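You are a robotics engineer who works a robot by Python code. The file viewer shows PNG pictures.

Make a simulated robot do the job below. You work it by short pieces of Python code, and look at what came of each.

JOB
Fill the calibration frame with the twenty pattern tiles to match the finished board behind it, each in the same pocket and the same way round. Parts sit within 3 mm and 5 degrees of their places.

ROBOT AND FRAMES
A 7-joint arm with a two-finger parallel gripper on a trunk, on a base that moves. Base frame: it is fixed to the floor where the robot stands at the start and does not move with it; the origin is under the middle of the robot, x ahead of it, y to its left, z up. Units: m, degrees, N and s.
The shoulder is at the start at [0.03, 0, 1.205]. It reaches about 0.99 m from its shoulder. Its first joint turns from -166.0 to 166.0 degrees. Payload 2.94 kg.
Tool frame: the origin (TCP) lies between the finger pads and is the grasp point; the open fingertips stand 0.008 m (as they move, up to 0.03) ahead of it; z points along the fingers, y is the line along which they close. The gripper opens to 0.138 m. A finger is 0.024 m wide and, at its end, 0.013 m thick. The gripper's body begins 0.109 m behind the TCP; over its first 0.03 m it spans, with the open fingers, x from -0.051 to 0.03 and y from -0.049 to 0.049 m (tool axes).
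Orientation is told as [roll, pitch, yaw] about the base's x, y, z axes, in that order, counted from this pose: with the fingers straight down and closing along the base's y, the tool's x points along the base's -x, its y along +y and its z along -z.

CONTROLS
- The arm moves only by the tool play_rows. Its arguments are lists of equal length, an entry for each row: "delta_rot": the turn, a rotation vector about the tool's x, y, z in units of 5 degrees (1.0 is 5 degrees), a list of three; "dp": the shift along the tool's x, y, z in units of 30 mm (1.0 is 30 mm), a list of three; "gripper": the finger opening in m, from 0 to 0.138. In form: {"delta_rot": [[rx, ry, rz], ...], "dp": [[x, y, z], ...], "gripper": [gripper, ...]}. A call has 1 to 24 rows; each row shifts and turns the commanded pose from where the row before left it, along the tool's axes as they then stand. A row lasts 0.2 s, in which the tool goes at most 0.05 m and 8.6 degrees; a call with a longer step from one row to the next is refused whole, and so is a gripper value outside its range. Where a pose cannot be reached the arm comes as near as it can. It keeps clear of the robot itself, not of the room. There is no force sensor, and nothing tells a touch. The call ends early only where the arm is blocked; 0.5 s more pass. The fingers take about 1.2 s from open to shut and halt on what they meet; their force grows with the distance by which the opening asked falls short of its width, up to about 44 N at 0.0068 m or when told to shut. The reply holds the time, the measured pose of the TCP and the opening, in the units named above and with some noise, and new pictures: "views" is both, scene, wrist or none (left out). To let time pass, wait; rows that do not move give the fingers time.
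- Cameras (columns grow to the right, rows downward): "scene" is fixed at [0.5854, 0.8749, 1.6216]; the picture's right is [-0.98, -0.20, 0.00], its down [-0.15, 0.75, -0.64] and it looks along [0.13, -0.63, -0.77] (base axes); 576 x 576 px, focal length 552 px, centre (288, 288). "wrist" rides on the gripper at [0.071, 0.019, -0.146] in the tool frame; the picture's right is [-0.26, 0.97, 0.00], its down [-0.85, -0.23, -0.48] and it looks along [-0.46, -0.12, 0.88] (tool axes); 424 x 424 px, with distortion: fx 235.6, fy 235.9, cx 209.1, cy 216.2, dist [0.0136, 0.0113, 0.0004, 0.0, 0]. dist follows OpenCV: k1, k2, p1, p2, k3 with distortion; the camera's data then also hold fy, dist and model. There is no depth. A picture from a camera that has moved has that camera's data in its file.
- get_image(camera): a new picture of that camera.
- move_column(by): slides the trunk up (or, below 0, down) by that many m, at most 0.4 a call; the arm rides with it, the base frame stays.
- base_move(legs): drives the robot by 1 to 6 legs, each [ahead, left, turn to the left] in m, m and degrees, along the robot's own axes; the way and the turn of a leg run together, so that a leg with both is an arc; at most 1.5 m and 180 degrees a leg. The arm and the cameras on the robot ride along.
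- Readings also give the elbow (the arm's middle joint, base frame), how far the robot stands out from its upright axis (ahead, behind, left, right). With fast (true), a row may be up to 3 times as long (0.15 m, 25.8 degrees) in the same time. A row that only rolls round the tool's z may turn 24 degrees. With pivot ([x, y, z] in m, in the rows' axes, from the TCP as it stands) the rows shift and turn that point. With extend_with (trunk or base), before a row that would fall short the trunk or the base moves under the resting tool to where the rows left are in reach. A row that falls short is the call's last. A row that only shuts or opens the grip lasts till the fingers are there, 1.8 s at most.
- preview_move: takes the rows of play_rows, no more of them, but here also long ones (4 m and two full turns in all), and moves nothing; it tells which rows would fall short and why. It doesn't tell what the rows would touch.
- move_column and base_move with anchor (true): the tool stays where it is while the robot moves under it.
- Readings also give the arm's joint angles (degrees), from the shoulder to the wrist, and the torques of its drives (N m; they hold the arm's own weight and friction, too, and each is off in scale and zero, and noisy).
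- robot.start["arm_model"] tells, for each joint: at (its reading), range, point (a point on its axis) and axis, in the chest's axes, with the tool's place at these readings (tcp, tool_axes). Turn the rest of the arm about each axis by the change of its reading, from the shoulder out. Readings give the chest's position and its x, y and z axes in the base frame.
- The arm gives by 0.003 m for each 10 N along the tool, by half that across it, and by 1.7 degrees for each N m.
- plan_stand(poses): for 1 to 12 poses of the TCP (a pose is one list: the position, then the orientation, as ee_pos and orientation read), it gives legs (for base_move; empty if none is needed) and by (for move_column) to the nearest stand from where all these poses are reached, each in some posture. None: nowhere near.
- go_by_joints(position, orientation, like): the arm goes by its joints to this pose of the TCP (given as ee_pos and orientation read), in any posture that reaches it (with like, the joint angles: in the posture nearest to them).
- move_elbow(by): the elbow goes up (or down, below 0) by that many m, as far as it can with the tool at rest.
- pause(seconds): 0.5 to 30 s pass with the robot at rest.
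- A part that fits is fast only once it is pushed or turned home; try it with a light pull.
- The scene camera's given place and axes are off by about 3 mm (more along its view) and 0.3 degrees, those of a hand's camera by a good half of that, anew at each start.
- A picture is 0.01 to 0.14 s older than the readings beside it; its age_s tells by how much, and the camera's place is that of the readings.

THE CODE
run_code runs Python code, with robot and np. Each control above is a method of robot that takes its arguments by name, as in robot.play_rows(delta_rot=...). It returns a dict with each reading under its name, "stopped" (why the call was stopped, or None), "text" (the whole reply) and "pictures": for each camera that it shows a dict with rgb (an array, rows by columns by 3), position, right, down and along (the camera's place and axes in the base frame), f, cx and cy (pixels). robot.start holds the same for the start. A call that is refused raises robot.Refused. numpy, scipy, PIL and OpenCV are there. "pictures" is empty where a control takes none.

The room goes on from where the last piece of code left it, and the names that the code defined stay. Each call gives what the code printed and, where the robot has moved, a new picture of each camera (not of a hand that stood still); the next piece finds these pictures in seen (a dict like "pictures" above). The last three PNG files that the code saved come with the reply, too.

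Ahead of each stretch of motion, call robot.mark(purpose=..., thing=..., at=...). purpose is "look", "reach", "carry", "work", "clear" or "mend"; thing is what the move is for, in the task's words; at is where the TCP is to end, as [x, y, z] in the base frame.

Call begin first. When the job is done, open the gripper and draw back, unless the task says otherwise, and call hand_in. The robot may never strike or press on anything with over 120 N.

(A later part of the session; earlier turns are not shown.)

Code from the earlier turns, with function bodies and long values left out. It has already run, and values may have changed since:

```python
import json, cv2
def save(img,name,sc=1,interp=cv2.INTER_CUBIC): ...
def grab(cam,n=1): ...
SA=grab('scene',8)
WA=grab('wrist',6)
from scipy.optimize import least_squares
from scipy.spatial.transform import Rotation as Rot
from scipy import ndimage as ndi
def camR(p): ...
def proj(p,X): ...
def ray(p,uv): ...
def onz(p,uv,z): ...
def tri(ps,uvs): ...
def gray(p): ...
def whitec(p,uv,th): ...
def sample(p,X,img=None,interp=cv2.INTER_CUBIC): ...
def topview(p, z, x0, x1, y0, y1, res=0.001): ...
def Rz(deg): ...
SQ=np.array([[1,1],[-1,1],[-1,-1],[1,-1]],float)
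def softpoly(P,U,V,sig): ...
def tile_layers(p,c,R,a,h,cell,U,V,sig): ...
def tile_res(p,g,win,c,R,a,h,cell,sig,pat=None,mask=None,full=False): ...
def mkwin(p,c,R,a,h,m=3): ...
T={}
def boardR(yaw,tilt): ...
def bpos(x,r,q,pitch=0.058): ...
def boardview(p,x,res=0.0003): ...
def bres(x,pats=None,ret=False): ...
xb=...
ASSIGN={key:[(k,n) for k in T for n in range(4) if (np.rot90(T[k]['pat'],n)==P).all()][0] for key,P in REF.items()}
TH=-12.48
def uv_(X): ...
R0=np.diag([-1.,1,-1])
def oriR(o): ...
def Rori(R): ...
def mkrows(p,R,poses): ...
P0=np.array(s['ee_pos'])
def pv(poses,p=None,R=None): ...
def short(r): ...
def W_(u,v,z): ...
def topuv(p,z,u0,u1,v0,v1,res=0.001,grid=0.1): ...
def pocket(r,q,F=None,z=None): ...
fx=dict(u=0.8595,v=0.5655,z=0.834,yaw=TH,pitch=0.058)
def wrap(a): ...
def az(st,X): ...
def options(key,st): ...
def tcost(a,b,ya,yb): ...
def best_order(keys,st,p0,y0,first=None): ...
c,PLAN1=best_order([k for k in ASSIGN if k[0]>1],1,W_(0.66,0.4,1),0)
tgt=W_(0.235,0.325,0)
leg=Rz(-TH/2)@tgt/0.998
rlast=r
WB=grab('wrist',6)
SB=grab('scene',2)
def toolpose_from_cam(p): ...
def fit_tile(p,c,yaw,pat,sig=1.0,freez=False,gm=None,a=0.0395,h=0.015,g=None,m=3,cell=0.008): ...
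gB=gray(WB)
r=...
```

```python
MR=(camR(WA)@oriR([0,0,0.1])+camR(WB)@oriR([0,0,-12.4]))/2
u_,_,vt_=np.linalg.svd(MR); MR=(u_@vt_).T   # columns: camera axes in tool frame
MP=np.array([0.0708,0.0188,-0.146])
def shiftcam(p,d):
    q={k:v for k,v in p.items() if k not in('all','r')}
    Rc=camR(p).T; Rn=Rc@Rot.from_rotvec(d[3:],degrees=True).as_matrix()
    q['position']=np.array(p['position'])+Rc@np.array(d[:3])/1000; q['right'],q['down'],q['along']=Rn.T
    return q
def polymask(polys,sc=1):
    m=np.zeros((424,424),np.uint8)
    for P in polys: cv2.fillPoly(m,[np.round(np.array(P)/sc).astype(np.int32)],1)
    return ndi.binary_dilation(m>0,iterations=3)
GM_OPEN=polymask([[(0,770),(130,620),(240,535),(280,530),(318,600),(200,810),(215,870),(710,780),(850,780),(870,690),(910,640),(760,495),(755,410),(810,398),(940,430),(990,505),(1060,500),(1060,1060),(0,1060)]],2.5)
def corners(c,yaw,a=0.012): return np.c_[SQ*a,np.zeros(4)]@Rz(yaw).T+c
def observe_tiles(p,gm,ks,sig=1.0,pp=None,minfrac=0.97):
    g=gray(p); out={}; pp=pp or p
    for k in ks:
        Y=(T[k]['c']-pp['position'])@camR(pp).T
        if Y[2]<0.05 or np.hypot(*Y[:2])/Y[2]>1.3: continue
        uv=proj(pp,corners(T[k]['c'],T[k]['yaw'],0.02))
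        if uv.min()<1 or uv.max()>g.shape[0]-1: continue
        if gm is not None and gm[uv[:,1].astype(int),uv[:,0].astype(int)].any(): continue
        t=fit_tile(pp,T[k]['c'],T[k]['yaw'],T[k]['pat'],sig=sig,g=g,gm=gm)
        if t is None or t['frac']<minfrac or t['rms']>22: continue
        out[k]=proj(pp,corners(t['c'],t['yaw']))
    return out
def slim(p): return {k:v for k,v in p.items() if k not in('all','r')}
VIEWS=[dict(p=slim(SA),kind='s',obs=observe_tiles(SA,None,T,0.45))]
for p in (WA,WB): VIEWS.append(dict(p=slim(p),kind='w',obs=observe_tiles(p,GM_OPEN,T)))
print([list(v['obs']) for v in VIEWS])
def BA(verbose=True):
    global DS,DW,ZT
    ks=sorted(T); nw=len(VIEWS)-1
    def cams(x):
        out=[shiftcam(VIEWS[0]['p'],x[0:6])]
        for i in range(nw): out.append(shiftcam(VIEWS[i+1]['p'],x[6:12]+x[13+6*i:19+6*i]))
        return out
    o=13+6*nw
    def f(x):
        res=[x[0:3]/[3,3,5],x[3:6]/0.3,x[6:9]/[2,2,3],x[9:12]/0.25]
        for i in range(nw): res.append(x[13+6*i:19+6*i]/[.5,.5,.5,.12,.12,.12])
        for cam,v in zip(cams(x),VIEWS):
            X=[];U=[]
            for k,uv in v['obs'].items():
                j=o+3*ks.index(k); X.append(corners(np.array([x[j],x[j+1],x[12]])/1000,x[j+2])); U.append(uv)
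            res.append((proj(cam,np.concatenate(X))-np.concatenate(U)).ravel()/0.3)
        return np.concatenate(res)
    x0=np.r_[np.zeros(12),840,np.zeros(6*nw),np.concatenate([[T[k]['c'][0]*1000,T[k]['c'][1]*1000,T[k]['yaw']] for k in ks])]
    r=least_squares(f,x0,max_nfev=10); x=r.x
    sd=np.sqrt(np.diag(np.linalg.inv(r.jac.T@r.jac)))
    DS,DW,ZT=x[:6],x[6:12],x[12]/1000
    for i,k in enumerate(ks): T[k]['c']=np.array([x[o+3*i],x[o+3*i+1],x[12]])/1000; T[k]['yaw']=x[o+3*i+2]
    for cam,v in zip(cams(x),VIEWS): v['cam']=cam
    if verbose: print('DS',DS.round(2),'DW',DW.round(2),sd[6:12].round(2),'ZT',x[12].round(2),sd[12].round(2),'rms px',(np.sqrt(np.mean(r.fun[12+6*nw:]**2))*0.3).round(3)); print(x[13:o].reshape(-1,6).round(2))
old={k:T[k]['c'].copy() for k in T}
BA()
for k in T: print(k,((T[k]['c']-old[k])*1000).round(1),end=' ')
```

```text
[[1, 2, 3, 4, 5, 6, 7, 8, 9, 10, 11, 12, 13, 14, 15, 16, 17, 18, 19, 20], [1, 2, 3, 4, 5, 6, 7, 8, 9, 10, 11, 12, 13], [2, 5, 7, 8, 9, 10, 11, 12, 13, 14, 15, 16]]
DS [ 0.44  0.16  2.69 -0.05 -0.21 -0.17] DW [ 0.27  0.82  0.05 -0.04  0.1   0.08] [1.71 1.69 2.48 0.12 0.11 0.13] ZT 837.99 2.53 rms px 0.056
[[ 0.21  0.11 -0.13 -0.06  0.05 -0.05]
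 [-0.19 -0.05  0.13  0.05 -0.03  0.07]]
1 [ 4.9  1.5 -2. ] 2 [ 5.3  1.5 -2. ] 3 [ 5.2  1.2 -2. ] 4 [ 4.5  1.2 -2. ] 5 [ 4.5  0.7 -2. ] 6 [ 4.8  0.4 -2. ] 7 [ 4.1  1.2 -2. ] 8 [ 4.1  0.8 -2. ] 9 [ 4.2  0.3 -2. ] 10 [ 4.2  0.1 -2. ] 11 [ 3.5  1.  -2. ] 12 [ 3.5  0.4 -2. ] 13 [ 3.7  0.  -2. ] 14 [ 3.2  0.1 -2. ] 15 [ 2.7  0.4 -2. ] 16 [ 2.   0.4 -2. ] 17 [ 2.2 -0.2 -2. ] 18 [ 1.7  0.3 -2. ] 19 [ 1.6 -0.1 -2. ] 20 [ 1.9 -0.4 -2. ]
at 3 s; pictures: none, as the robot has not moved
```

```python
CMD=dict(p=np.array([0.7309,0.2357,1.1596]),yaw=-12.38,g=0.138)
LOG=[]
def smooth_path(pts,rad):
    pts=[np.array(p,float) for p in pts]; out=[pts[0]]
    for i in range(1,len(pts)-1):
        a,b,c=pts[i-1],pts[i],pts[i+1]; l1=np.linalg.norm(b-a); l2=np.linalg.norm(c-b)
        r1,r2=rad[i-1] if np.ndim(rad[i-1]) else (rad[i-1],)*2
        r1=min(r1,l1*(0.5 if i>1 else 0.95)); r2=min(r2,l2*(0.5 if i<len(pts)-2 else 0.95))
        A=b+(a-b)/l1*r1; C=b+(c-b)/l2*r2
        for t in np.linspace(0,1,20): out.append((1-t)**2*A+2*t*(1-t)*b+t*t*C)
    out.append(pts[-1]); out=np.array(out)
    s=np.r_[0,np.cumsum(np.linalg.norm(np.diff(out,axis=0),axis=1))]
    S=np.linspace(0,s[-1],600)
    return np.stack([np.interp(S,s,out[:,i]) for i in range(3)],1),S
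def plan(pts,rad,yaw1,g1=None,free=(0.0,0.0),vmax=0.046,wmax=8.3,v0=0.012,v1=0.006,acc=0.014,gspan=None):
    # from CMD through pts; the turn happens outside the first/last 'free' metres
    P,S=smooth_path([CMD['p']]+list(pts),rad); L=S[-1]; y0=CMD['yaw']; g0=CMD['g']; g1=g0 if g1 is None else g1
    fr=np.clip((S-free[0])/max(1e-6,L-free[0]-free[1]),0,1)
    dS=np.diff(S); Sm=(S[1:]+S[:-1])/2
    v=np.minimum(vmax,np.minimum(np.sqrt(v0**2+2*acc*Sm),np.sqrt(v1**2+2*acc*0.7*(L-Sm))))
    dt0=dS/v; on=np.diff(fr)>0
    need=abs(yaw1-y0)/wmax
    dt=dt0.copy()
    if on.any() and need>dt0[on].sum(): dt[on]*=need/dt0[on].sum()
    Y=y0+(yaw1-y0)*np.r_[0,np.cumsum(dt*on)]/max(1e-9,(dt*on).sum())
    t=np.r_[0,np.cumsum(dt)]; N=max(1,int(np.ceil(t[-1]-0.02))); ts=np.linspace(0,t[-1],N+1)[1:]
    out=[]
    for i,tt in enumerate(ts):
        p=np.array([np.interp(tt,t,P[:,j]) for j in range(3)]); sN=np.interp(tt,t,S)
        gg=g1 if (gspan is None or sN>=gspan) else g0
        out.append((p,float(np.interp(tt,t,Y)),gg))
    return out
def torows(tr,p=None,y=None):
    return mkrows(CMD['p'] if p is None else p,oriR([0,0,CMD['yaw'] if y is None else y]),[(p_,oriR([0,0,y_]),g_) for p_,y_,g_ in tr])
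def go(tr,views=None,check=True):
    n=len(tr); chunks=[tr] if n<=24 else [tr[:n-22],tr[n-22:]] if n<=46 else None
    for i,ch in enumerate(chunks):
        rows=torows(ch)
        if check:
            q=robot.preview_move(**rows)
            if 'row' in str(q['would fall short']): raise RuntimeError(q['text'])
        kw=dict(views=views) if views and i==len(chunks)-1 else {}
        r=robot.play_rows(**rows,**kw)
        CMD.update(p=np.array(ch[-1][0]),yaw=ch[-1][1],g=ch[-1][2])
        e=(np.array(r['ee_pos'])-CMD['p'])*1000; o=np.array(r['orientation'])
        LOG.append(dict(cmd=dict(CMD),r={k:v for k,v in r.items() if k!='pictures'}))
        print(' t=%.1f rows=%d err_mm'%(r['clock'],len(ch)),e.round(1),'ori',o[:2],round(wrap(o[2]-CMD['yaw']),2),'gap',r['finger_gap'],'q',r['joint angles'],'trunk',r['chest position'][2])
        if r['stopped']: raise RuntimeError(r['text'])
    return r
def mark(purpose,thing,at): robot.mark(purpose=purpose,thing=thing,at=[round(float(v),4) for v in at])
key,g,p=PLAN1[0]; k=ASSIGN[key][0]
def pickyaw(key,p,g):
    k,n=ASSIGN[key]; y=T[k]['yaw']-90*n+p
    return TH+g+wrap(y-TH-g)
yw=pickyaw(key,p,g); hov=T[k]['c']+[0,0,0.056]
tr=plan([hov+[0,0,0.08],hov],[0.08],yw,0.054,free=(0,0.02))
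print(len(tr),yw,robot.preview_move(**torows(tr)))
mark('reach','pattern tile',hov); r=go(tr)
```

```text
10 15.691740886191628 {'stopped': None, 'text': 'every row is in reach', 'every row is in reach': '', 'pictures': {}}
Traceback (most recent call last):
  File "code17", line 59, in <module>
    mark('reach','pattern tile',hov); r=go(tr)
                                        ~~^^^^
  File "code17", line 42, in go
    if 'row' in str(q['would fall short']): raise RuntimeError(q['text'])
                    ~^^^^^^^^^^^^^^^^^^^^
KeyError: 'would fall short'
at 3 s; pictures: scene, wrist
```

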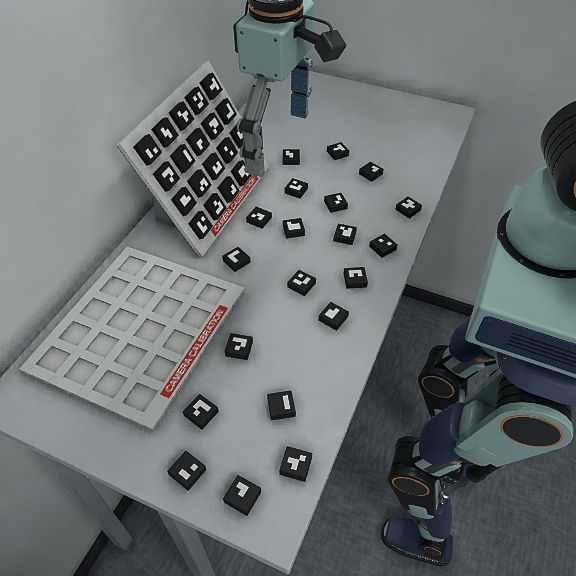

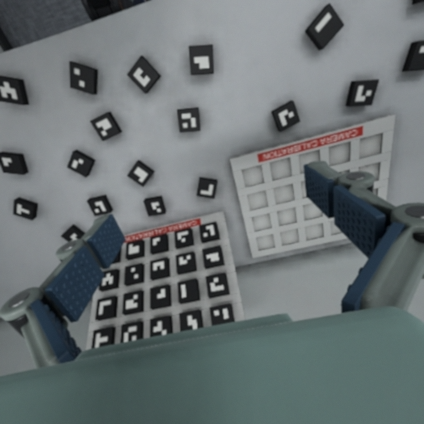

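```python
def go(tr,views=None,check=True):
    n=len(tr); chunks=[tr] if n<=24 else [tr[:n-22],tr[n-22:]] if n<=46 else None
    for i,ch in enumerate(chunks):
        rows=torows(ch)
        if check:
            q=robot.preview_move(**rows)
            if 'would fall short' in q: raise RuntimeError(q['text'])
        kw=dict(views=views) if views and i==len(chunks)-1 else {}
        r=robot.play_rows(**rows,**kw)
        CMD.update(p=np.array(ch[-1][0]),yaw=ch[-1][1],g=ch[-1][2])
        e=(np.array(r['ee_pos'])-CMD['p'])*1000; o=np.array(r['orientation'])
        LOG.append(dict(cmd=dict(CMD),r={k:v for k,v in r.items() if k!='pictures'}))
        print(' t=%.1f rows=%d err_mm'%(r['clock'],len(ch)),e.round(1),'ori',o[:2],round(wrap(o[2]-CMD['yaw']),2),'gap',r['finger_gap'],'q',r['joint angles'],'trunk',r['chest position'][2])
        if r['stopped']: raise RuntimeError(r['text'])
    return r
mark('reach','pattern tile',hov); r=go(tr)
WC=grab('wrist',4); SC=grab('scene',2)
print(r['text']); print([ (q['position'],q['right']) for q in WC['all']], toolpose_from_cam(WC)[0],Rori(toolpose_from_cam(WC)[1]))
save(WC['rgb'],'w.png',2.5); save(SC['rgb'][130:330,270:450],'g.png',5)
```

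```text
t=5.7 rows=10 err_mm [0.8 0.6 1. ] ori [0.2 0.1] 0.01 gap 0.054 q [0.6, 27.7, -3.0, 143.9, 10.4, 8.7, -41.5] trunk 1.2038
clock: 5.7
ee_pos: [0.6003, 0.1794, 0.895]
orientation: [0.2, 0.1, 15.7]
finger_gap: 0.054
joint angles: [0.6, 27.7, -3.0, 143.9, 10.4, 8.7, -41.5]
joint torques: [2.45, -13.54, -0.28, -2.1, -0.04, 0.06, -0.06]
elbow: [0.5207, 0.2096, 1.5109]
joints allow a turn about the tool's z of: [270.0, -210.0]
trunk travel left (down, up): [-0.425, 0.029]
robot x, y, heading: [0.3002, 0.263, -12.3]
stands out: [0.364, 0.283, 0.283, 0.283]
chest position: [0.3001, 0.2624, 1.2038]
chest axes: [[0.9768, -0.2141, 0.0002], [0.2141, 0.9768, 0.0], [-0.0002, 0.0001, 1.0]]
[(array([0.5276, 0.177 , 1.0402]), array([-0.0066,  1.    ,  0.0023])), (array([0.5276, 0.177 , 1.0402]), array([-0.0066,  1.    ,  0.0023])), (array([0.5276, 0.177 , 1.0402]), array([-0.0066,  1.    ,  0.0023])), (array([0.5276, 0.177 , 1.0402]), array([-0.0066,  1.    ,  0.0023]))] [0.60061413 0.17830739 0.89408598] [ 0.14356013  0.05458011 15.64735713]
at 6 s; pictures: scene, wrist, w.png, g.png
```

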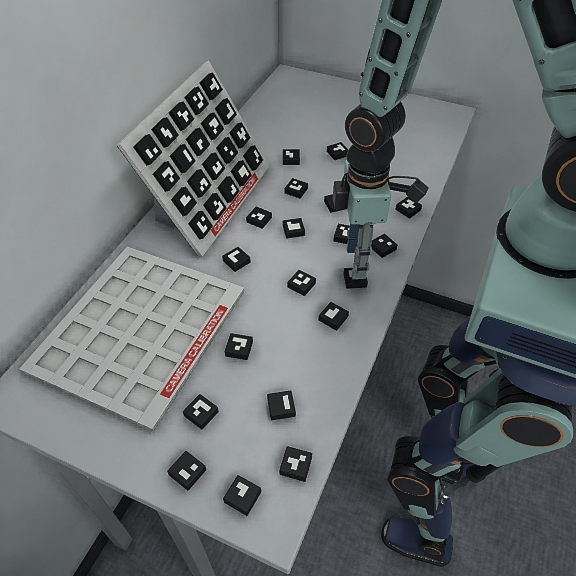

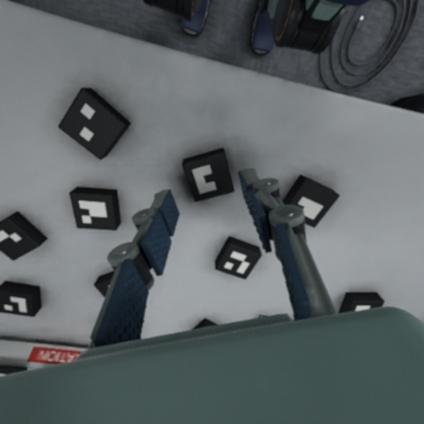

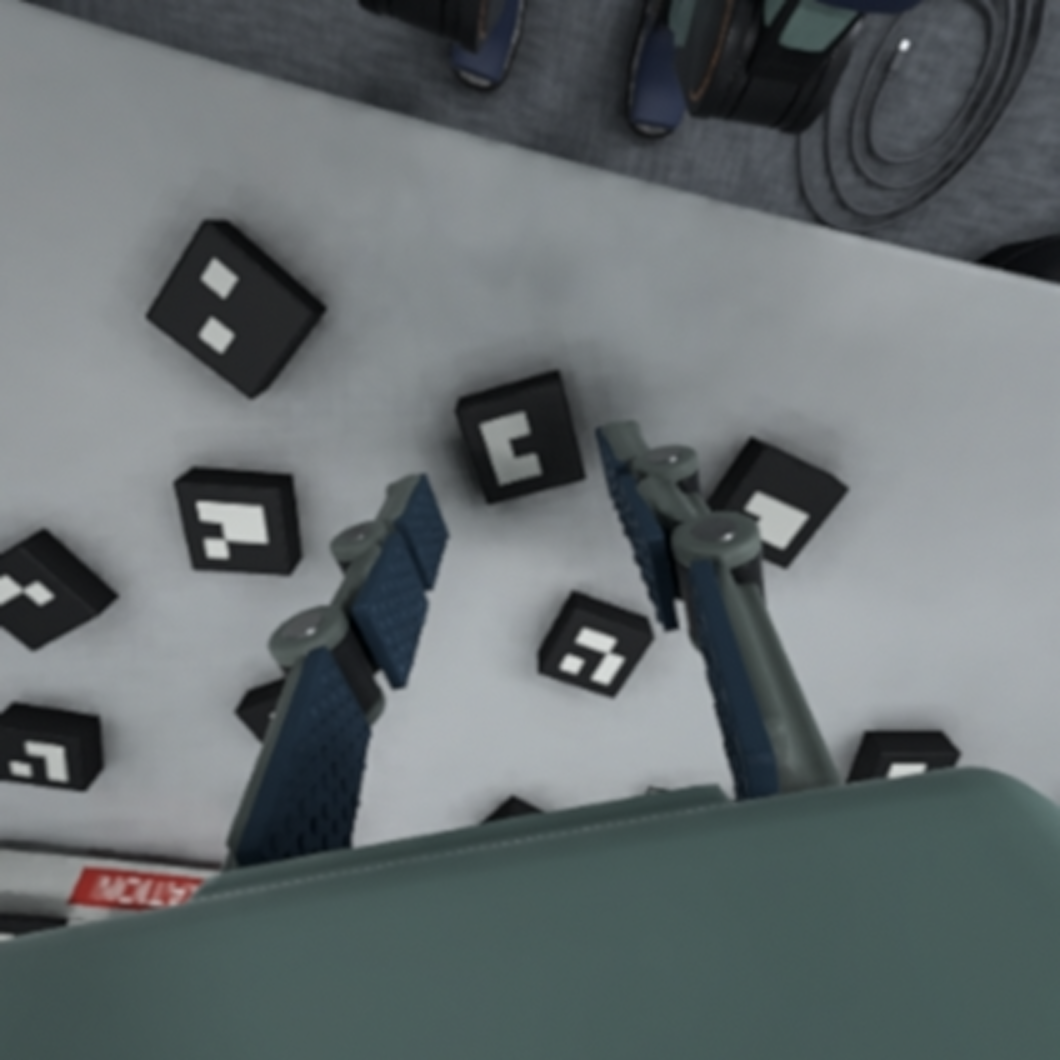

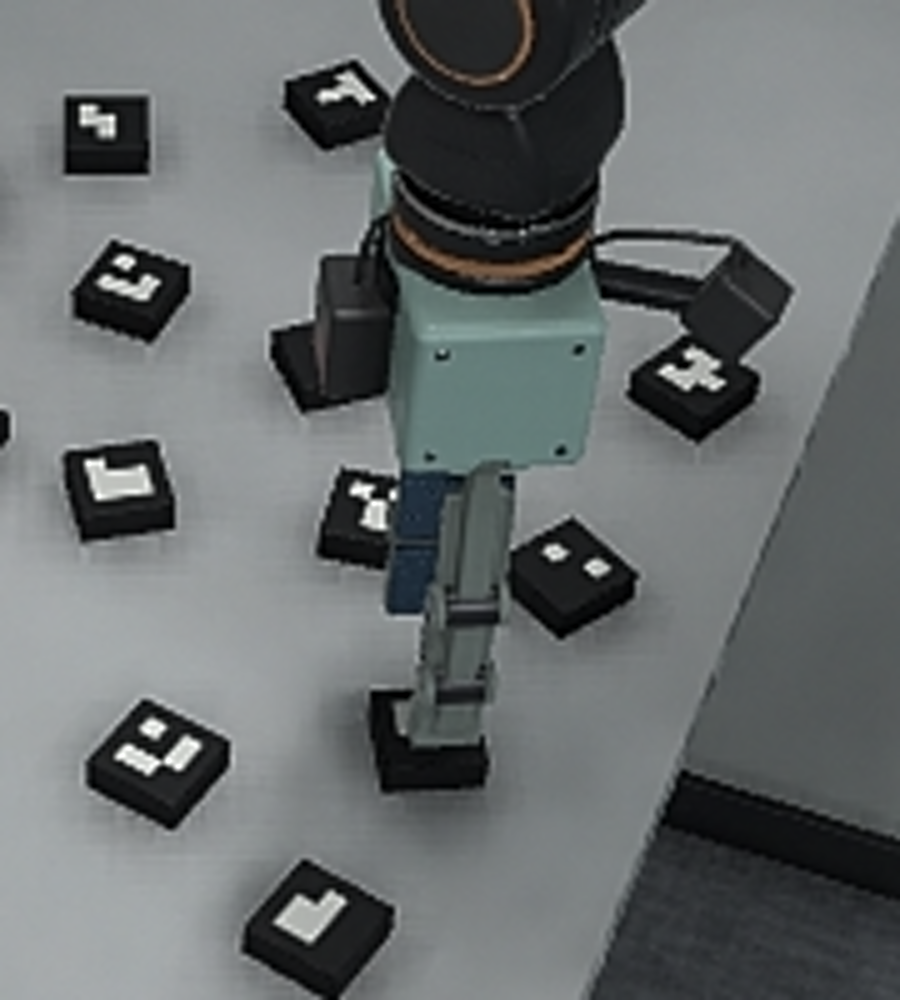

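```python
GM_54=polymask([[(0,935),(195,895),(235,830),(275,690),(265,635),(335,590),(328,535),(378,515),(390,482),(428,470),(452,535),(410,690),(385,720),(355,840),(640,785),(735,785),(685,635),(660,632),(595,428),(635,416),(700,450),(705,505),(765,525),(840,780),(985,762),(1060,810),(1060,1060),(0,1060)]],2.5)
VIEWS.append(dict(p=slim(WC),kind='w',obs=observe_tiles(WC,GM_54,T,pp=shiftcam(WC,DW)))); print(list(VIEWS[-1]['obs']))
BA()
def toolcam():
    p=slim(WA); p['position']=MP.copy(); p['right'],p['down'],p['along']=MR.T
    return shiftcam(p,DW)
tc=toolcam()
def onplane(p,uv,ax,val):
    d=ray(p,uv); return p['position']+d*(val-p['position'][ax])/d[ax]
for nm,uv,y,x in [('Lnear',(425,474),-.027,.012),('Lfar',(449,537),-.027,-.012),('Rnear',(597,430),.027,.012)]:
    print(nm,onplane(tc,np.array(uv)/2.5,1,y).round(4),onplane(tc,np.array(uv)/2.5,0,x).round(4))
gC=gray(WC); cam=VIEWS[-1]['cam']
for k in VIEWS[-1]['obs']:
    t=T[k]; win,mask=mkwin(cam,t['c'],Rz(t['yaw']),0.04,0.015)
    f=lambda x: tile_res(cam,gC,win,np.array([x[0]/1000,x[1]/1000,ZT]),Rz(x[2]),x[3]/1000,x[6]/1000,x[4]/1000,x[5],T[k]['pat'],mask)
    r=least_squares(f,[t['c'][0]*1000,t['c'][1]*1000,t['yaw'],40,8,1,15]); print(k,r.x.round(2),np.sqrt(np.mean(r.fun**2)).round(1))
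print(T[13], CMD)
# overlay of the expected fingertips
im=cv2.resize(WC['rgb'][150:270,130:300],None,fx=6,fy=6,interpolation=cv2.INTER_CUBIC).clip(0,255).astype(np.uint8)
for z,col in ((0.025,(255,255,0)),(0.029,(255,0,0))):
  for x in (-.012,.012):
    for y in (-.027,.027):
        q=(proj(tc,[x,y,z])-[130,150])*6; cv2.circle(im,(int(q[0]),int(q[1])),2,col,-1)
save(im,'w.png')
sc=VIEWS[0]['cam']; pt,Rt=toolpose_from_cam(WC)
im=cv2.resize(SC['rgb'][220:300,330:390],None,fx=12,fy=12,interpolation=cv2.INTER_CUBIC).clip(0,255).astype(np.uint8)
for z,col in ((0.025,(255,255,0)),(0.029,(255,0,0))):
  for x in (-.012,.012):
    for y in (-.027,.027,0.04):
        q=(proj(sc,pt+Rt@[x,y,z])-[330,220])*12; cv2.circle(im,(int(q[0]),int(q[1])),2,col,-1)
save(im,'g.png')
```

```text
[9, 10, 13]
DS [ 0.09  0.62  2.19 -0.05 -0.23 -0.17] DW [ 0.61  1.02  0.14 -0.07  0.07  0.1 ] [1.47 1.48 2.29 0.11 0.1  0.13] ZT 837.35 2.39 rms px 0.064
[[ 0.2   0.11  0.06 -0.04  0.04 -0.07]
 [-0.21 -0.14  0.34  0.04  0.01  0.04]
 [ 0.05  0.09 -0.39 -0.02 -0.04  0.06]]
Lnear [ 0.0122 -0.027   0.0203] [ 0.012  -0.0271  0.0207]
Lfar [-0.0104 -0.027   0.0204] [-0.012  -0.0279  0.0238]
Rnear [0.0047 0.027  0.0409] [0.012  0.0261 0.0198]
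9 [635.44  67.13  -4.27  38.26   8.15   0.88  16.27] 6.8
10 [556.82  83.6  -43.31  38.63   8.07   0.92  17.28] 6.2
13 [599.97 178.64  15.85  39.21   8.13   0.91   8.51] 11.8
{'c': array([0.60007712, 0.17867378, 0.8373489 ]), 'yaw': np.float64(15.463163790999406), 'pat': array([[0, 1, 1],
       [0, 0, 1],
       [0, 1, 1]])} {'p': array([0.59949564, 0.17877078, 0.89398539]), 'yaw': 15.6917408861917, 'g': 0.054}
at 6 s; pictures: w.png, g.png
```

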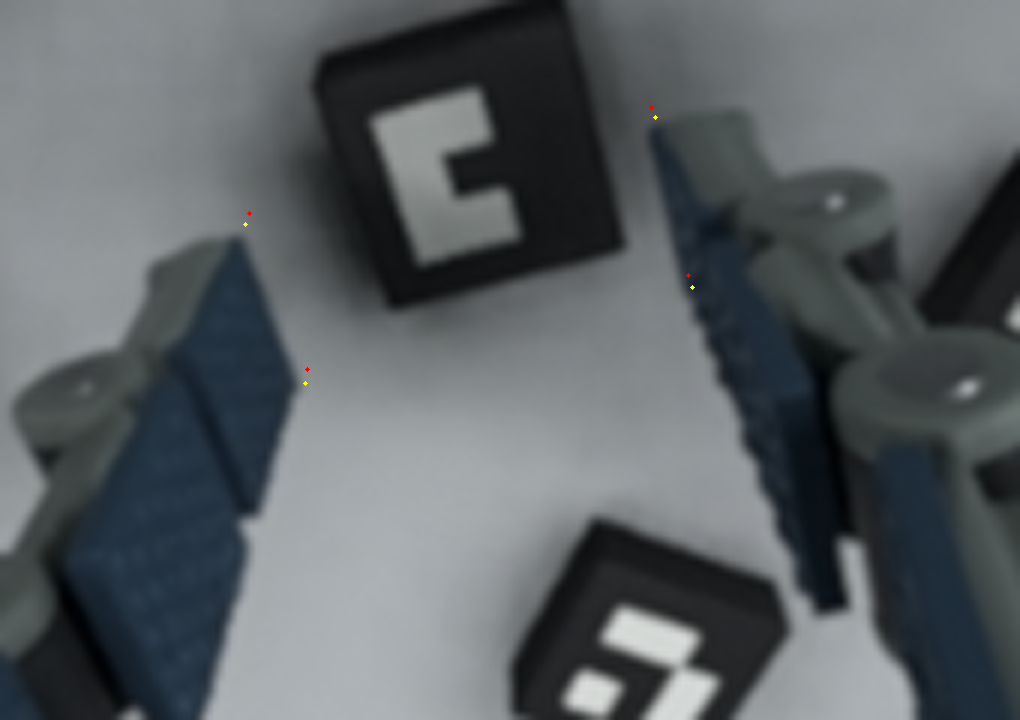

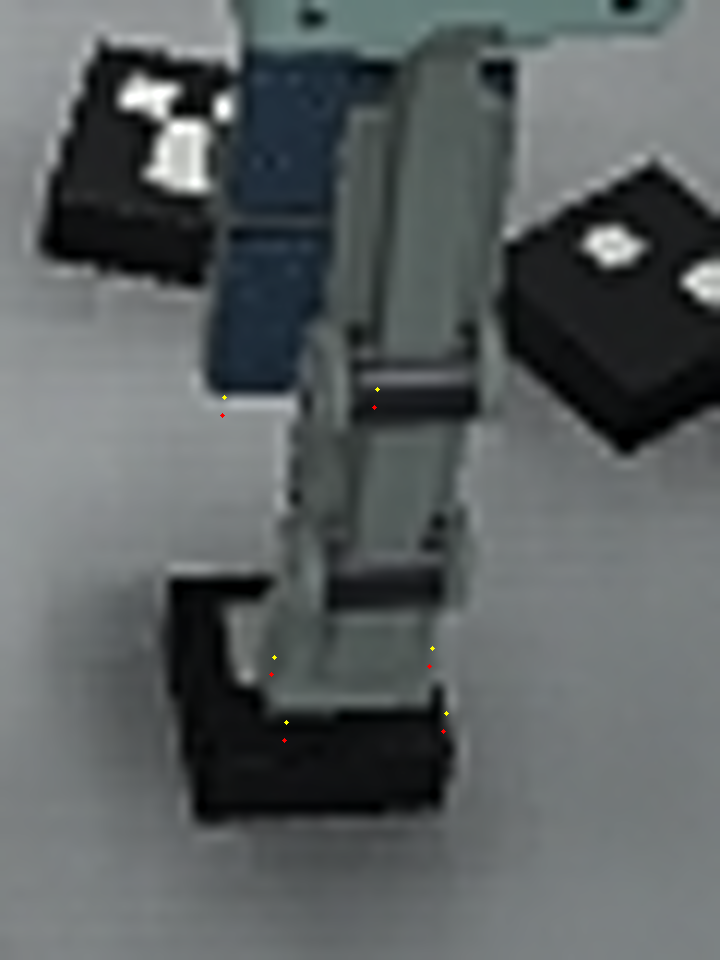

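```python
for nm,uv,y,x in [('Lnear',(277,537),-.069,.012),('Lfar',(312,598),-.069,-.012),('Rnear',(762,413),.069,.012),('Rfar',(768,488),.069,-.012)]:
    print(nm,onplane(tc,np.array(uv)/2.5,1,y).round(4),onplane(tc,np.array(uv)/2.5,0,x).round(4))
def ov(p,cam,pts,box,sc,name=None,gain=1):
    u0,u1,v0,v1=box
    im=(cv2.resize(np.asarray(p['rgb'],np.float32)[v0:v1,u0:u1],None,fx=sc,fy=sc,interpolation=cv2.INTER_CUBIC)*gain).clip(0,255).astype(np.uint8)
    for X,col in pts:
        q=(proj(cam,X)-[u0,v0])*sc; cv2.circle(im,(int(q[0]),int(q[1])),2,col,-1)
    if name: save(im,name)
    return im
pts=[([x,y,0.008],(255,0,0)) for x in(-.012,.012) for y in(-.069,.069,-.082,.082)]
save(np.hstack([ov(WB,tc,pts,(80,140,195,285),9,gain=1.3),ov(WB,tc,pts,(290,350,145,235),9,gain=1.3)]),'w.png')
pt,Rt=toolpose_from_cam(WB)
ov(SB,VIEWS[0]['cam'],[(pt+Rt@X,c) for X,c in pts],(230,320,80,190),9,'g.png',1.3);
```

```text
Lnear [ 0.0115 -0.069   0.0019] [ 0.012  -0.0682  0.0006]
Lfar [-0.0109 -0.069   0.0029] [-0.012  -0.0702  0.005 ]
Rnear [0.0089 0.069  0.0083] [0.012  0.0664 0.0003]
Rfar [-0.0136  0.069   0.0083] [-0.012   0.068   0.0052]
at 6 s; pictures: w.png, g.png
```

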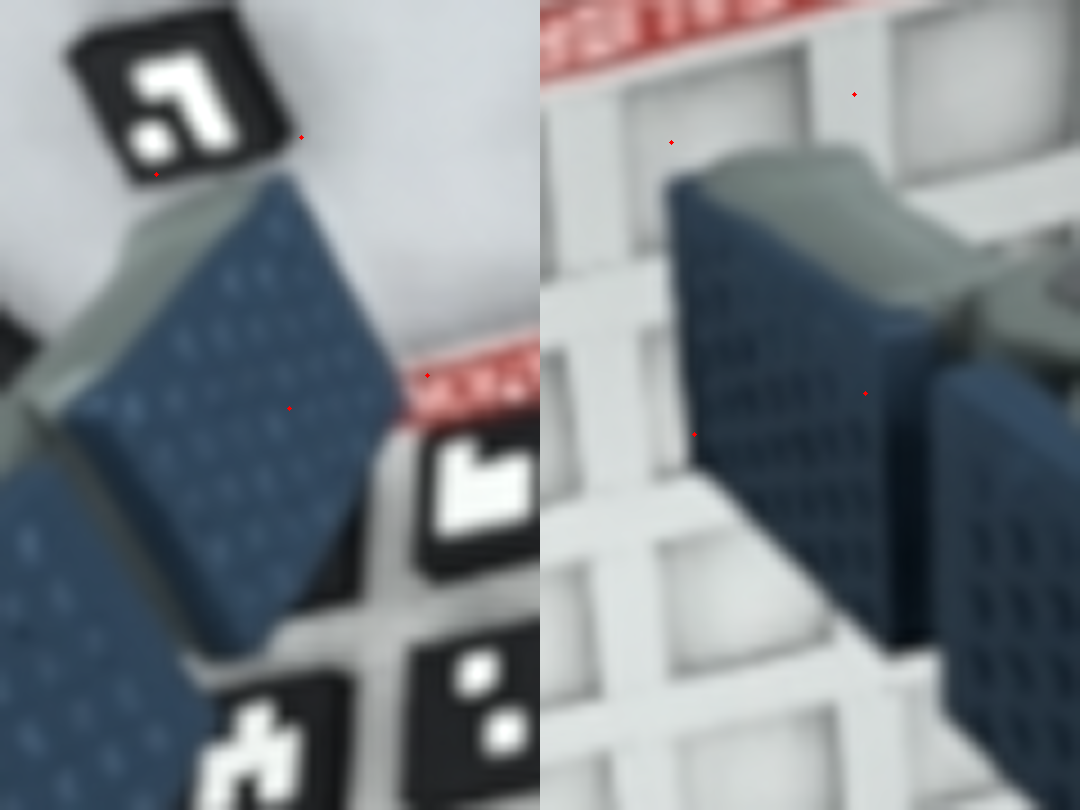

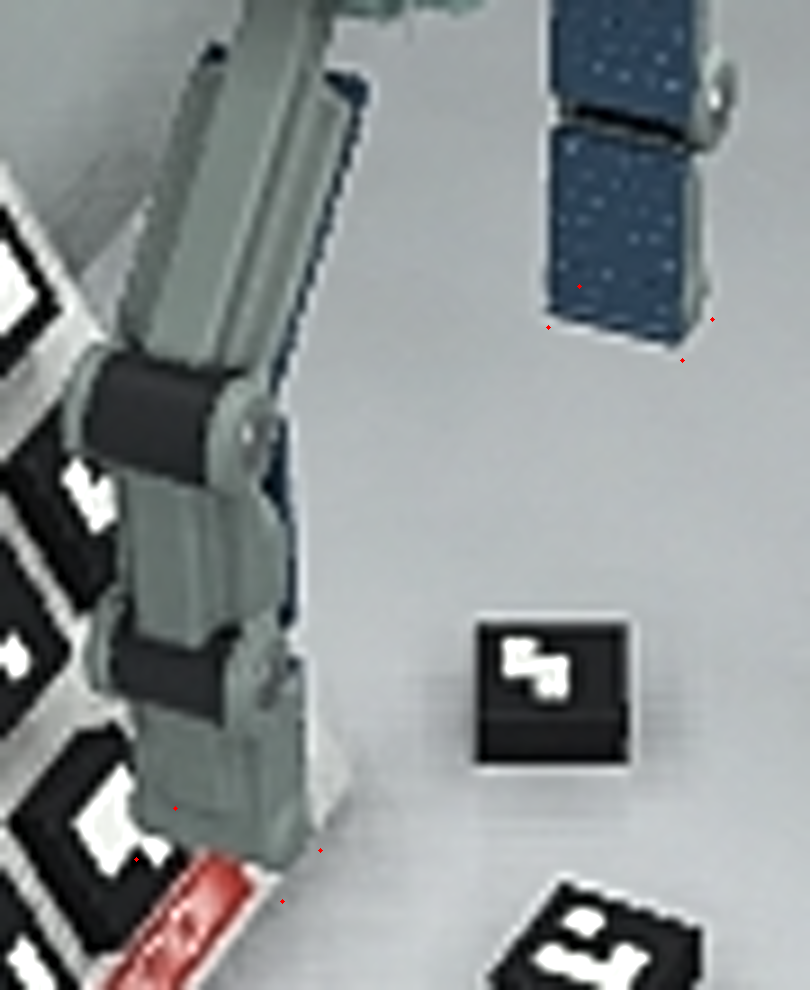

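```python
GZ=0.0185
tg=np.array([CMD['p'][0]-0.0005,CMD['p'][1]+0.0003,ZT+GZ-0.0003])
tr=plan([tg],[],15.55)
mark('reach','pattern tile',tg)
r=go(tr+[(tg,15.55,0.033)])
WD=grab('wrist',4)
print(r['text']); print(toolpose_from_cam(WD)[0],Rori(toolpose_from_cam(WD)[1]))
save(WD['rgb'],'w.png',2.5); save(grab('scene',1)['rgb'][220:320,310:400],'g.png',10)
```

```text
t=7.6 rows=4 err_mm [0.2 0.4 0.9] ori [0.3 0.2] 0.15 gap 0.0401 q [3.3, 35.7, -0.2, 142.7, 10.5, 1.8, -41.9] trunk 1.2038
clock: 7.6
ee_pos: [0.5992, 0.1795, 0.8564]
orientation: [0.3, 0.2, 15.7]
finger_gap: 0.0401
joint angles: [3.3, 35.7, -0.2, 142.7, 10.5, 1.8, -41.9]
joint torques: [2.04, -15.11, -0.29, -0.95, -0.05, 0.19, -0.01]
elbow: [0.5596, 0.1919, 1.4784]
joints allow a turn about the tool's z of: [290.0, -220.0]
trunk travel left (down, up): [-0.425, 0.029]
robot x, y, heading: [0.3002, 0.263, -12.3]
stands out: [0.363, 0.283, 0.283, 0.283]
chest position: [0.3003, 0.2623, 1.2038]
chest axes: [[0.9768, -0.2141, 0.0], [0.2141, 0.9768, 0.0], [0.0, 0.0, 1.0]]
[0.5982861  0.17866177 0.85567185] [ 0.166717    0.1412219  15.61363435]
at 8 s; pictures: scene, wrist, w.png, g.png
```

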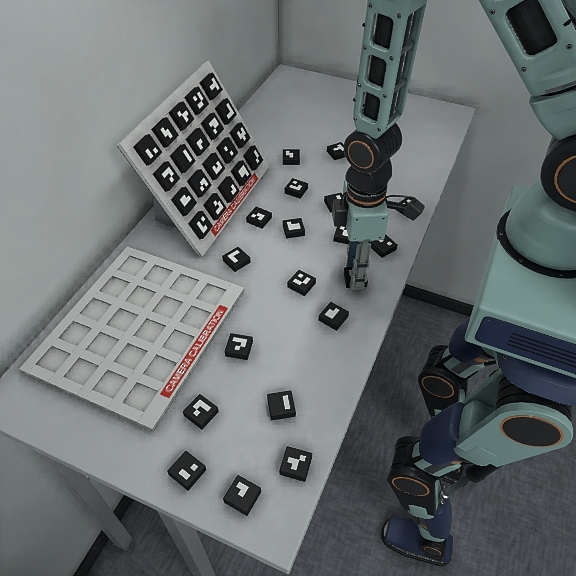

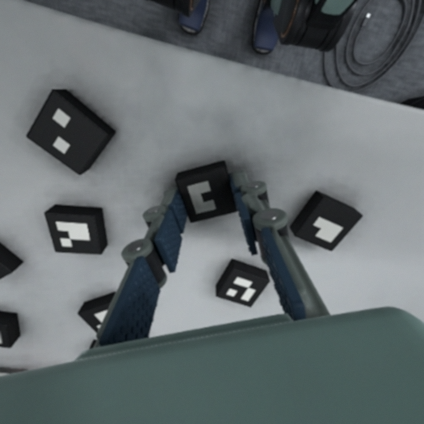

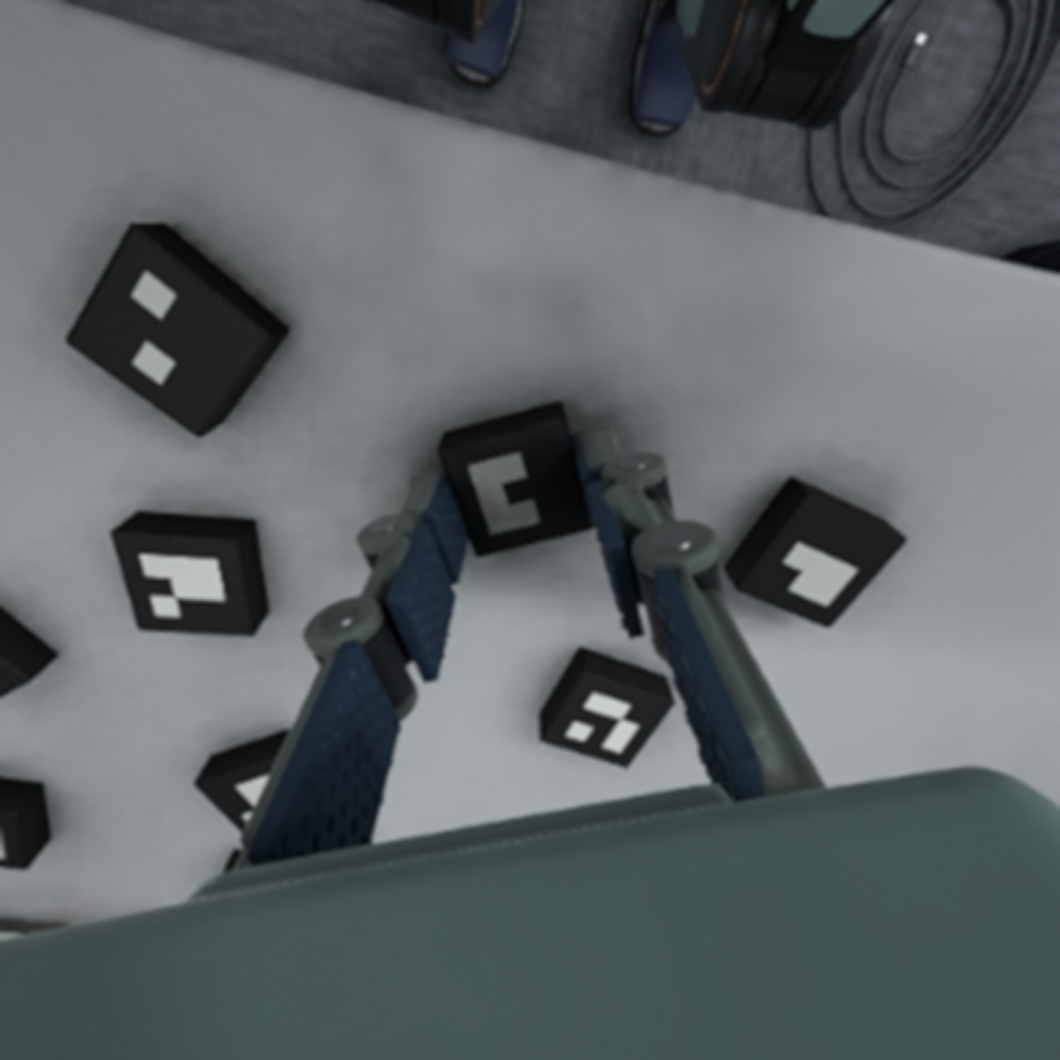

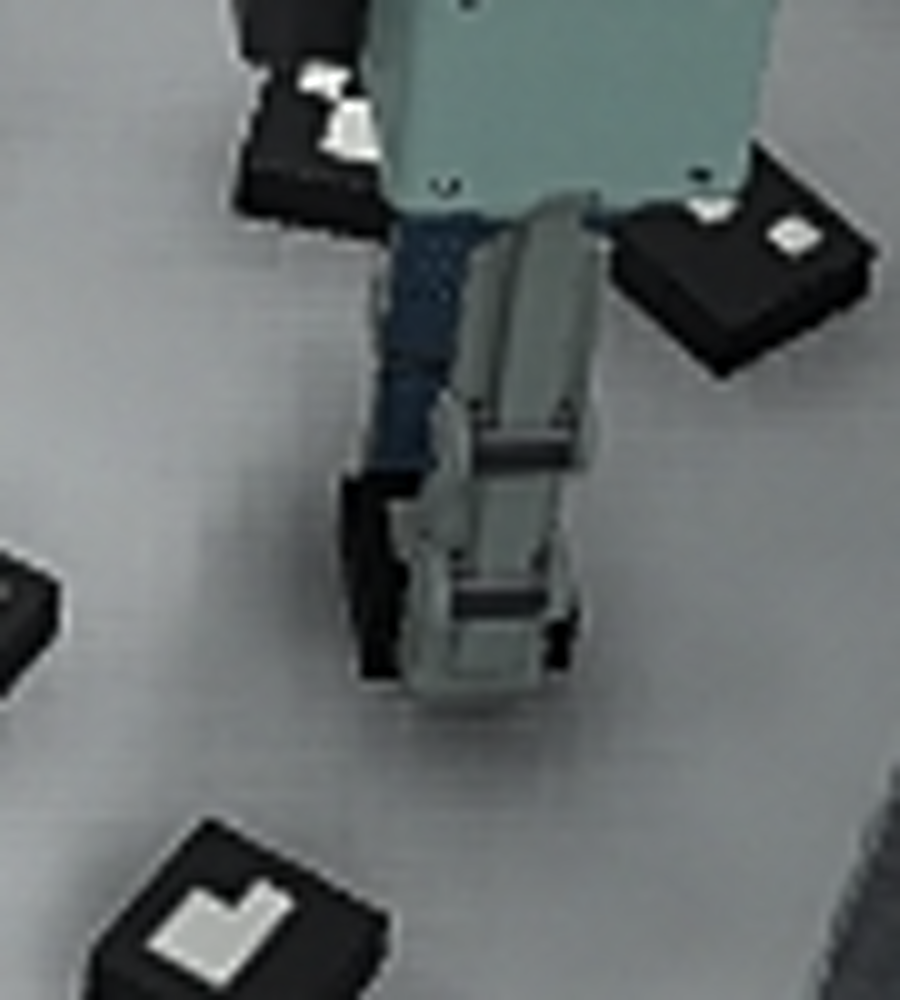

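```python
FING40=[[(0,935),(195,895),(240,850),(315,670),(300,630),(365,585),(355,535),(400,510),(412,480),(440,470),(470,545),(442,680),(418,710),(378,845),(715,785),(650,635),(628,638),(575,432),(612,420),(668,455),(675,515),(722,535),(725,590),(828,782),(985,762),(1060,810),(1060,1060),(0,1060)]]
GM_40=polymask(FING40,2.5)
VIEWS.append(dict(p=slim(WD),kind='w',obs=observe_tiles(WD,GM_40,[k for k in T if k!=13],pp=shiftcam(WD,DW),minfrac=0.85))); print(list(VIEWS[-1]['obs']))
BA(); tc=toolcam()
def asool(p):
    q=toolcam(); q['rgb']=p['rgb']; return q
def inhand(p,pat,yaw0,z0=0.0185,x0=0.0,freez=False,tilt=False,show=False):
    # tile pose in the tool frame; yaw0 = tile yaw minus tool yaw (world sense)
    cam=asool(p); g=gray(p)
    def pose(x):
        return np.array([x[0],x[1],x[3] if freez else z0*1000])/1000, R0@Rot.from_euler('y',x[4] if tilt else 0,degrees=True).as_matrix()@Rz(x[2])
    x=np.array([x0*1000,0,yaw0,z0*1000,0.])
    c,R=pose(x); win,mask=mkwin(cam,c,R,0.04,0.015,4); u0,u1,v0,v1=win
    mask=mask&~GM_40[v0:v1,u0:u1]; V,U=np.mgrid[v0:v1,u0:u1]+0.5; Un=(U-U.mean())/20; Vn=(V-V.mean())/20
    y=g[v0:v1,u0:u1][mask]
    def f(x,full=False):
        c,R=pose(x); hull,dm,tp,cells=tile_layers(cam,c,R,0.0395,0.015,0.008,U,V,0.9)
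        w=np.tensordot(pat.ravel(),cells,1); bg=1-hull
        B=np.array([bg,bg*Un,bg*Vn,bg*Un*Un,bg*Un*Vn,bg*Vn*Vn,hull-tp,tp,tp*Un,tp*Vn,w,w*Un,w*Vn,w*Un*Un,w*Vn*Vn,w*Un*Vn])[:,mask].T
        co=np.linalg.solve(B.T@B+1e-3*np.eye(B.shape[1]),B.T@y)
        return np.r_[B@co-y,1e-3*x[3:]]
    r=least_squares(f,x,max_nfev=20,loss='soft_l1',f_scale=6); x=r.x
    if not freez: x[3]=z0*1000
    return x,np.sqrt(np.mean(r.fun**2))
y0=90*round((T[13]['yaw']-CMD['yaw'])/90)
for kw in (dict(),dict(freez=True),dict(tilt=True)): print(inhand(WD,T[13]['pat'],y0,**kw))
# frame model
def pocket_res(cam,g,c,R,w,d,sig,win,mask):
    u0,u1,v0,v1=win; V,U=np.mgrid[v0:v1,u0:u1]+0.5; U=U[mask];V=V[mask]
    top=np.c_[SQ*w/2,np.zeros(4)]@R.T+c; bot=top-[0,0,d]
    Pt=proj(cam,top);Pb=proj(cam,bot)
    rim,_=softpoly(Pt,U,V,sig); fl,_=softpoly(Pb,U,V,sig)
    L=(onz(cam,np.stack([U,V],-1),c[2]-d)-c)@R; a=L[:,0]/(w/2); b=L[:,1]/(w/2)
    out=1-rim; flo=np.minimum(rim,fl); wall=rim-flo
    a_=np.clip(a,-1,1);b_=np.clip(b,-1,1)
    sgn=(abs(a)>abs(b))*1.0
    B=np.array([out,out*a,out*b,out*a*b,wall*sgn,wall*(1-sgn),wall*a*b,flo,flo*a_,flo*b_,flo*a_**2,flo*b_**2,flo*a_**4,flo*b_**4,flo*a_**3,flo*b_**3,flo*(a_*b_)**2]).T
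    y=g[v0:v1,u0:u1][mask]
    co=np.linalg.solve(B.T@B+1e-3*np.eye(B.shape[1]),B.T@y)
    return B@co-y
def pocket_wins(cam,F,gm,keys,m=0.004):
    out={}; n=cam['rgb'].shape[0]
    for key in keys:
        c=pocket(*key,F); Y=(c-cam['position'])@camR(cam).T
        if Y[2]<0.05 or np.hypot(*Y[:2])/Y[2]>1.2: continue
        P=proj(cam,corners(c,F['yaw'],0.021+m))
        u0,v0=np.clip(P.min(0).astype(int),2,n-2); u1,v1=np.clip(P.max(0).astype(int)+1,2,n-2)
        if u1-u0<6 or v1-v0<6: continue
        V,U=np.mgrid[v0:v1,u0:u1]+0.5; _,dm=softpoly(P,U,V,1); mask=dm>0
        area=cv2.contourArea(P.astype(np.float32))
        if gm is not None: mask&=~gm[v0:v1,u0:u1]
        if mask.sum()>0.6*area: out[key]=((u0,u1,v0,v1),mask)
    return out
def fit_frame(items,F,free,keys=None,iters=2):
    F=dict(F); sc=dict(u=1e3,v=1e3,z=1e3,yaw=1,pitch=1e3,w=1e3,d=1e3)
    for it in range(iters):
        ws=[pocket_wins(cam,F,gm,keys or list(ASSIGN)) for cam,gm,sig in items]; gs=[gray(i[0]) for i in items]
        def mk(x): G=dict(F); G.update({k:x[i]/sc[k] for i,k in enumerate(free)}); return G
        def f(x):
            G=mk(x); R=Rz(G['yaw'])
            return np.concatenate([pocket_res(cam,g,pocket(*key,G),R,G['w'],G['d'],sig,*wm) for (cam,gm,sig),g,w in zip(items,gs,ws) for key,wm in w.items()])
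        r=least_squares(f,[F[k]*sc[k] for k in free],max_nfev=12,loss='soft_l1',f_scale=4,xtol=1e-7,ftol=1e-5); F=mk(r.x)
    return F,np.sqrt(np.mean(r.fun**2)),[list(w) for w in ws]
def pf(F): return {k:round(float(v)*(1 if k=='yaw' else 1000),2) for k,v in F.items()}
F0=dict(fx,u=0.862,v=0.5665,z=0.8315,w=0.042,d=0.004)
items=[(VIEWS[0]['cam'],None,0.5),(VIEWS[2]['cam'],GM_OPEN,0.9)]
F1,rms,ks=fit_frame(items,F0,['u','v','z','yaw','pitch','w','d'],iters=3); print(pf(F1),rms)
```

```text
[9, 10]
DS [ 0.48  0.44  2.52 -0.05 -0.22 -0.18] DW [-0.    0.97  0.06 -0.06  0.08  0.09] [1.43 1.43 2.25 0.11 0.1  0.12] ZT 837.24 2.36 rms px 0.065
[[ 0.2   0.01  0.01 -0.02  0.05 -0.07]
 [-0.2  -0.23  0.43  0.07  0.01  0.05]
 [ 0.18 -0.17 -0.44  0.04 -0.02  0.08]
 [-0.17  0.45  0.01 -0.1  -0.03 -0.03]]
(array([ 0.20391484, -1.72465973,  0.33600926, 18.5       ,  0.        ]), np.float64(7.084028278726352))
(array([-1.29085   , -2.27506431,  0.41738529, 22.61045141,  0.        ]), np.float64(5.9239184458123555))
(array([ 0.12602237, -1.72235287,  0.136136  , 18.5       ,  2.03762317]), np.float64(6.561878890878637))
{'u': 859.17, 'v': 568.35, 'z': 834.5, 'yaw': -12.5, 'pitch': 57.69, 'w': 40.76, 'd': 0.9} 8.934321506926622
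at 8 s; pictures: none, as the robot has not moved
```

```python
key=(2,2); FR=dict(F0,u=0.860,v=0.568,z=0.834,pitch=0.0578,yaw=-12.5)
hov=pocket(*key,FR); hov[2]=0.884
a=CMD['p'].copy()
tr=plan([[a[0],a[1],0.905],[hov[0],hov[1],0.905],hov],[(0.035,0.06),(0.05,0.02)],FR['yaw']-90,free=(0.02,0.01))
print(len(tr)); mark('carry','pattern tile',hov); r=go(tr)
WE=grab('wrist',4); SE=grab('scene',1)
print(toolpose_from_cam(WE)[0]-CMD['p'],Rori(toolpose_from_cam(WE)[1]))
save(WE['rgb'],'w.png',2.5); save(SE['rgb'][200:420,40:240],'g.png',5)
```

```text
17
 t=11.5 rows=17 err_mm [-0.5 -0.6  1. ] ori [0.2 0. ] -0.1 gap 0.0401 q [-44.3, 65.8, -37.8, 71.0, 41.9, 56.6, 90.6] trunk 1.2033
[ 0.00095862  0.00120225 -0.00052251] [   0.23193766    0.03854954 -102.45851608]
at 11 s; pictures: scene, wrist, w.png, g.png
```

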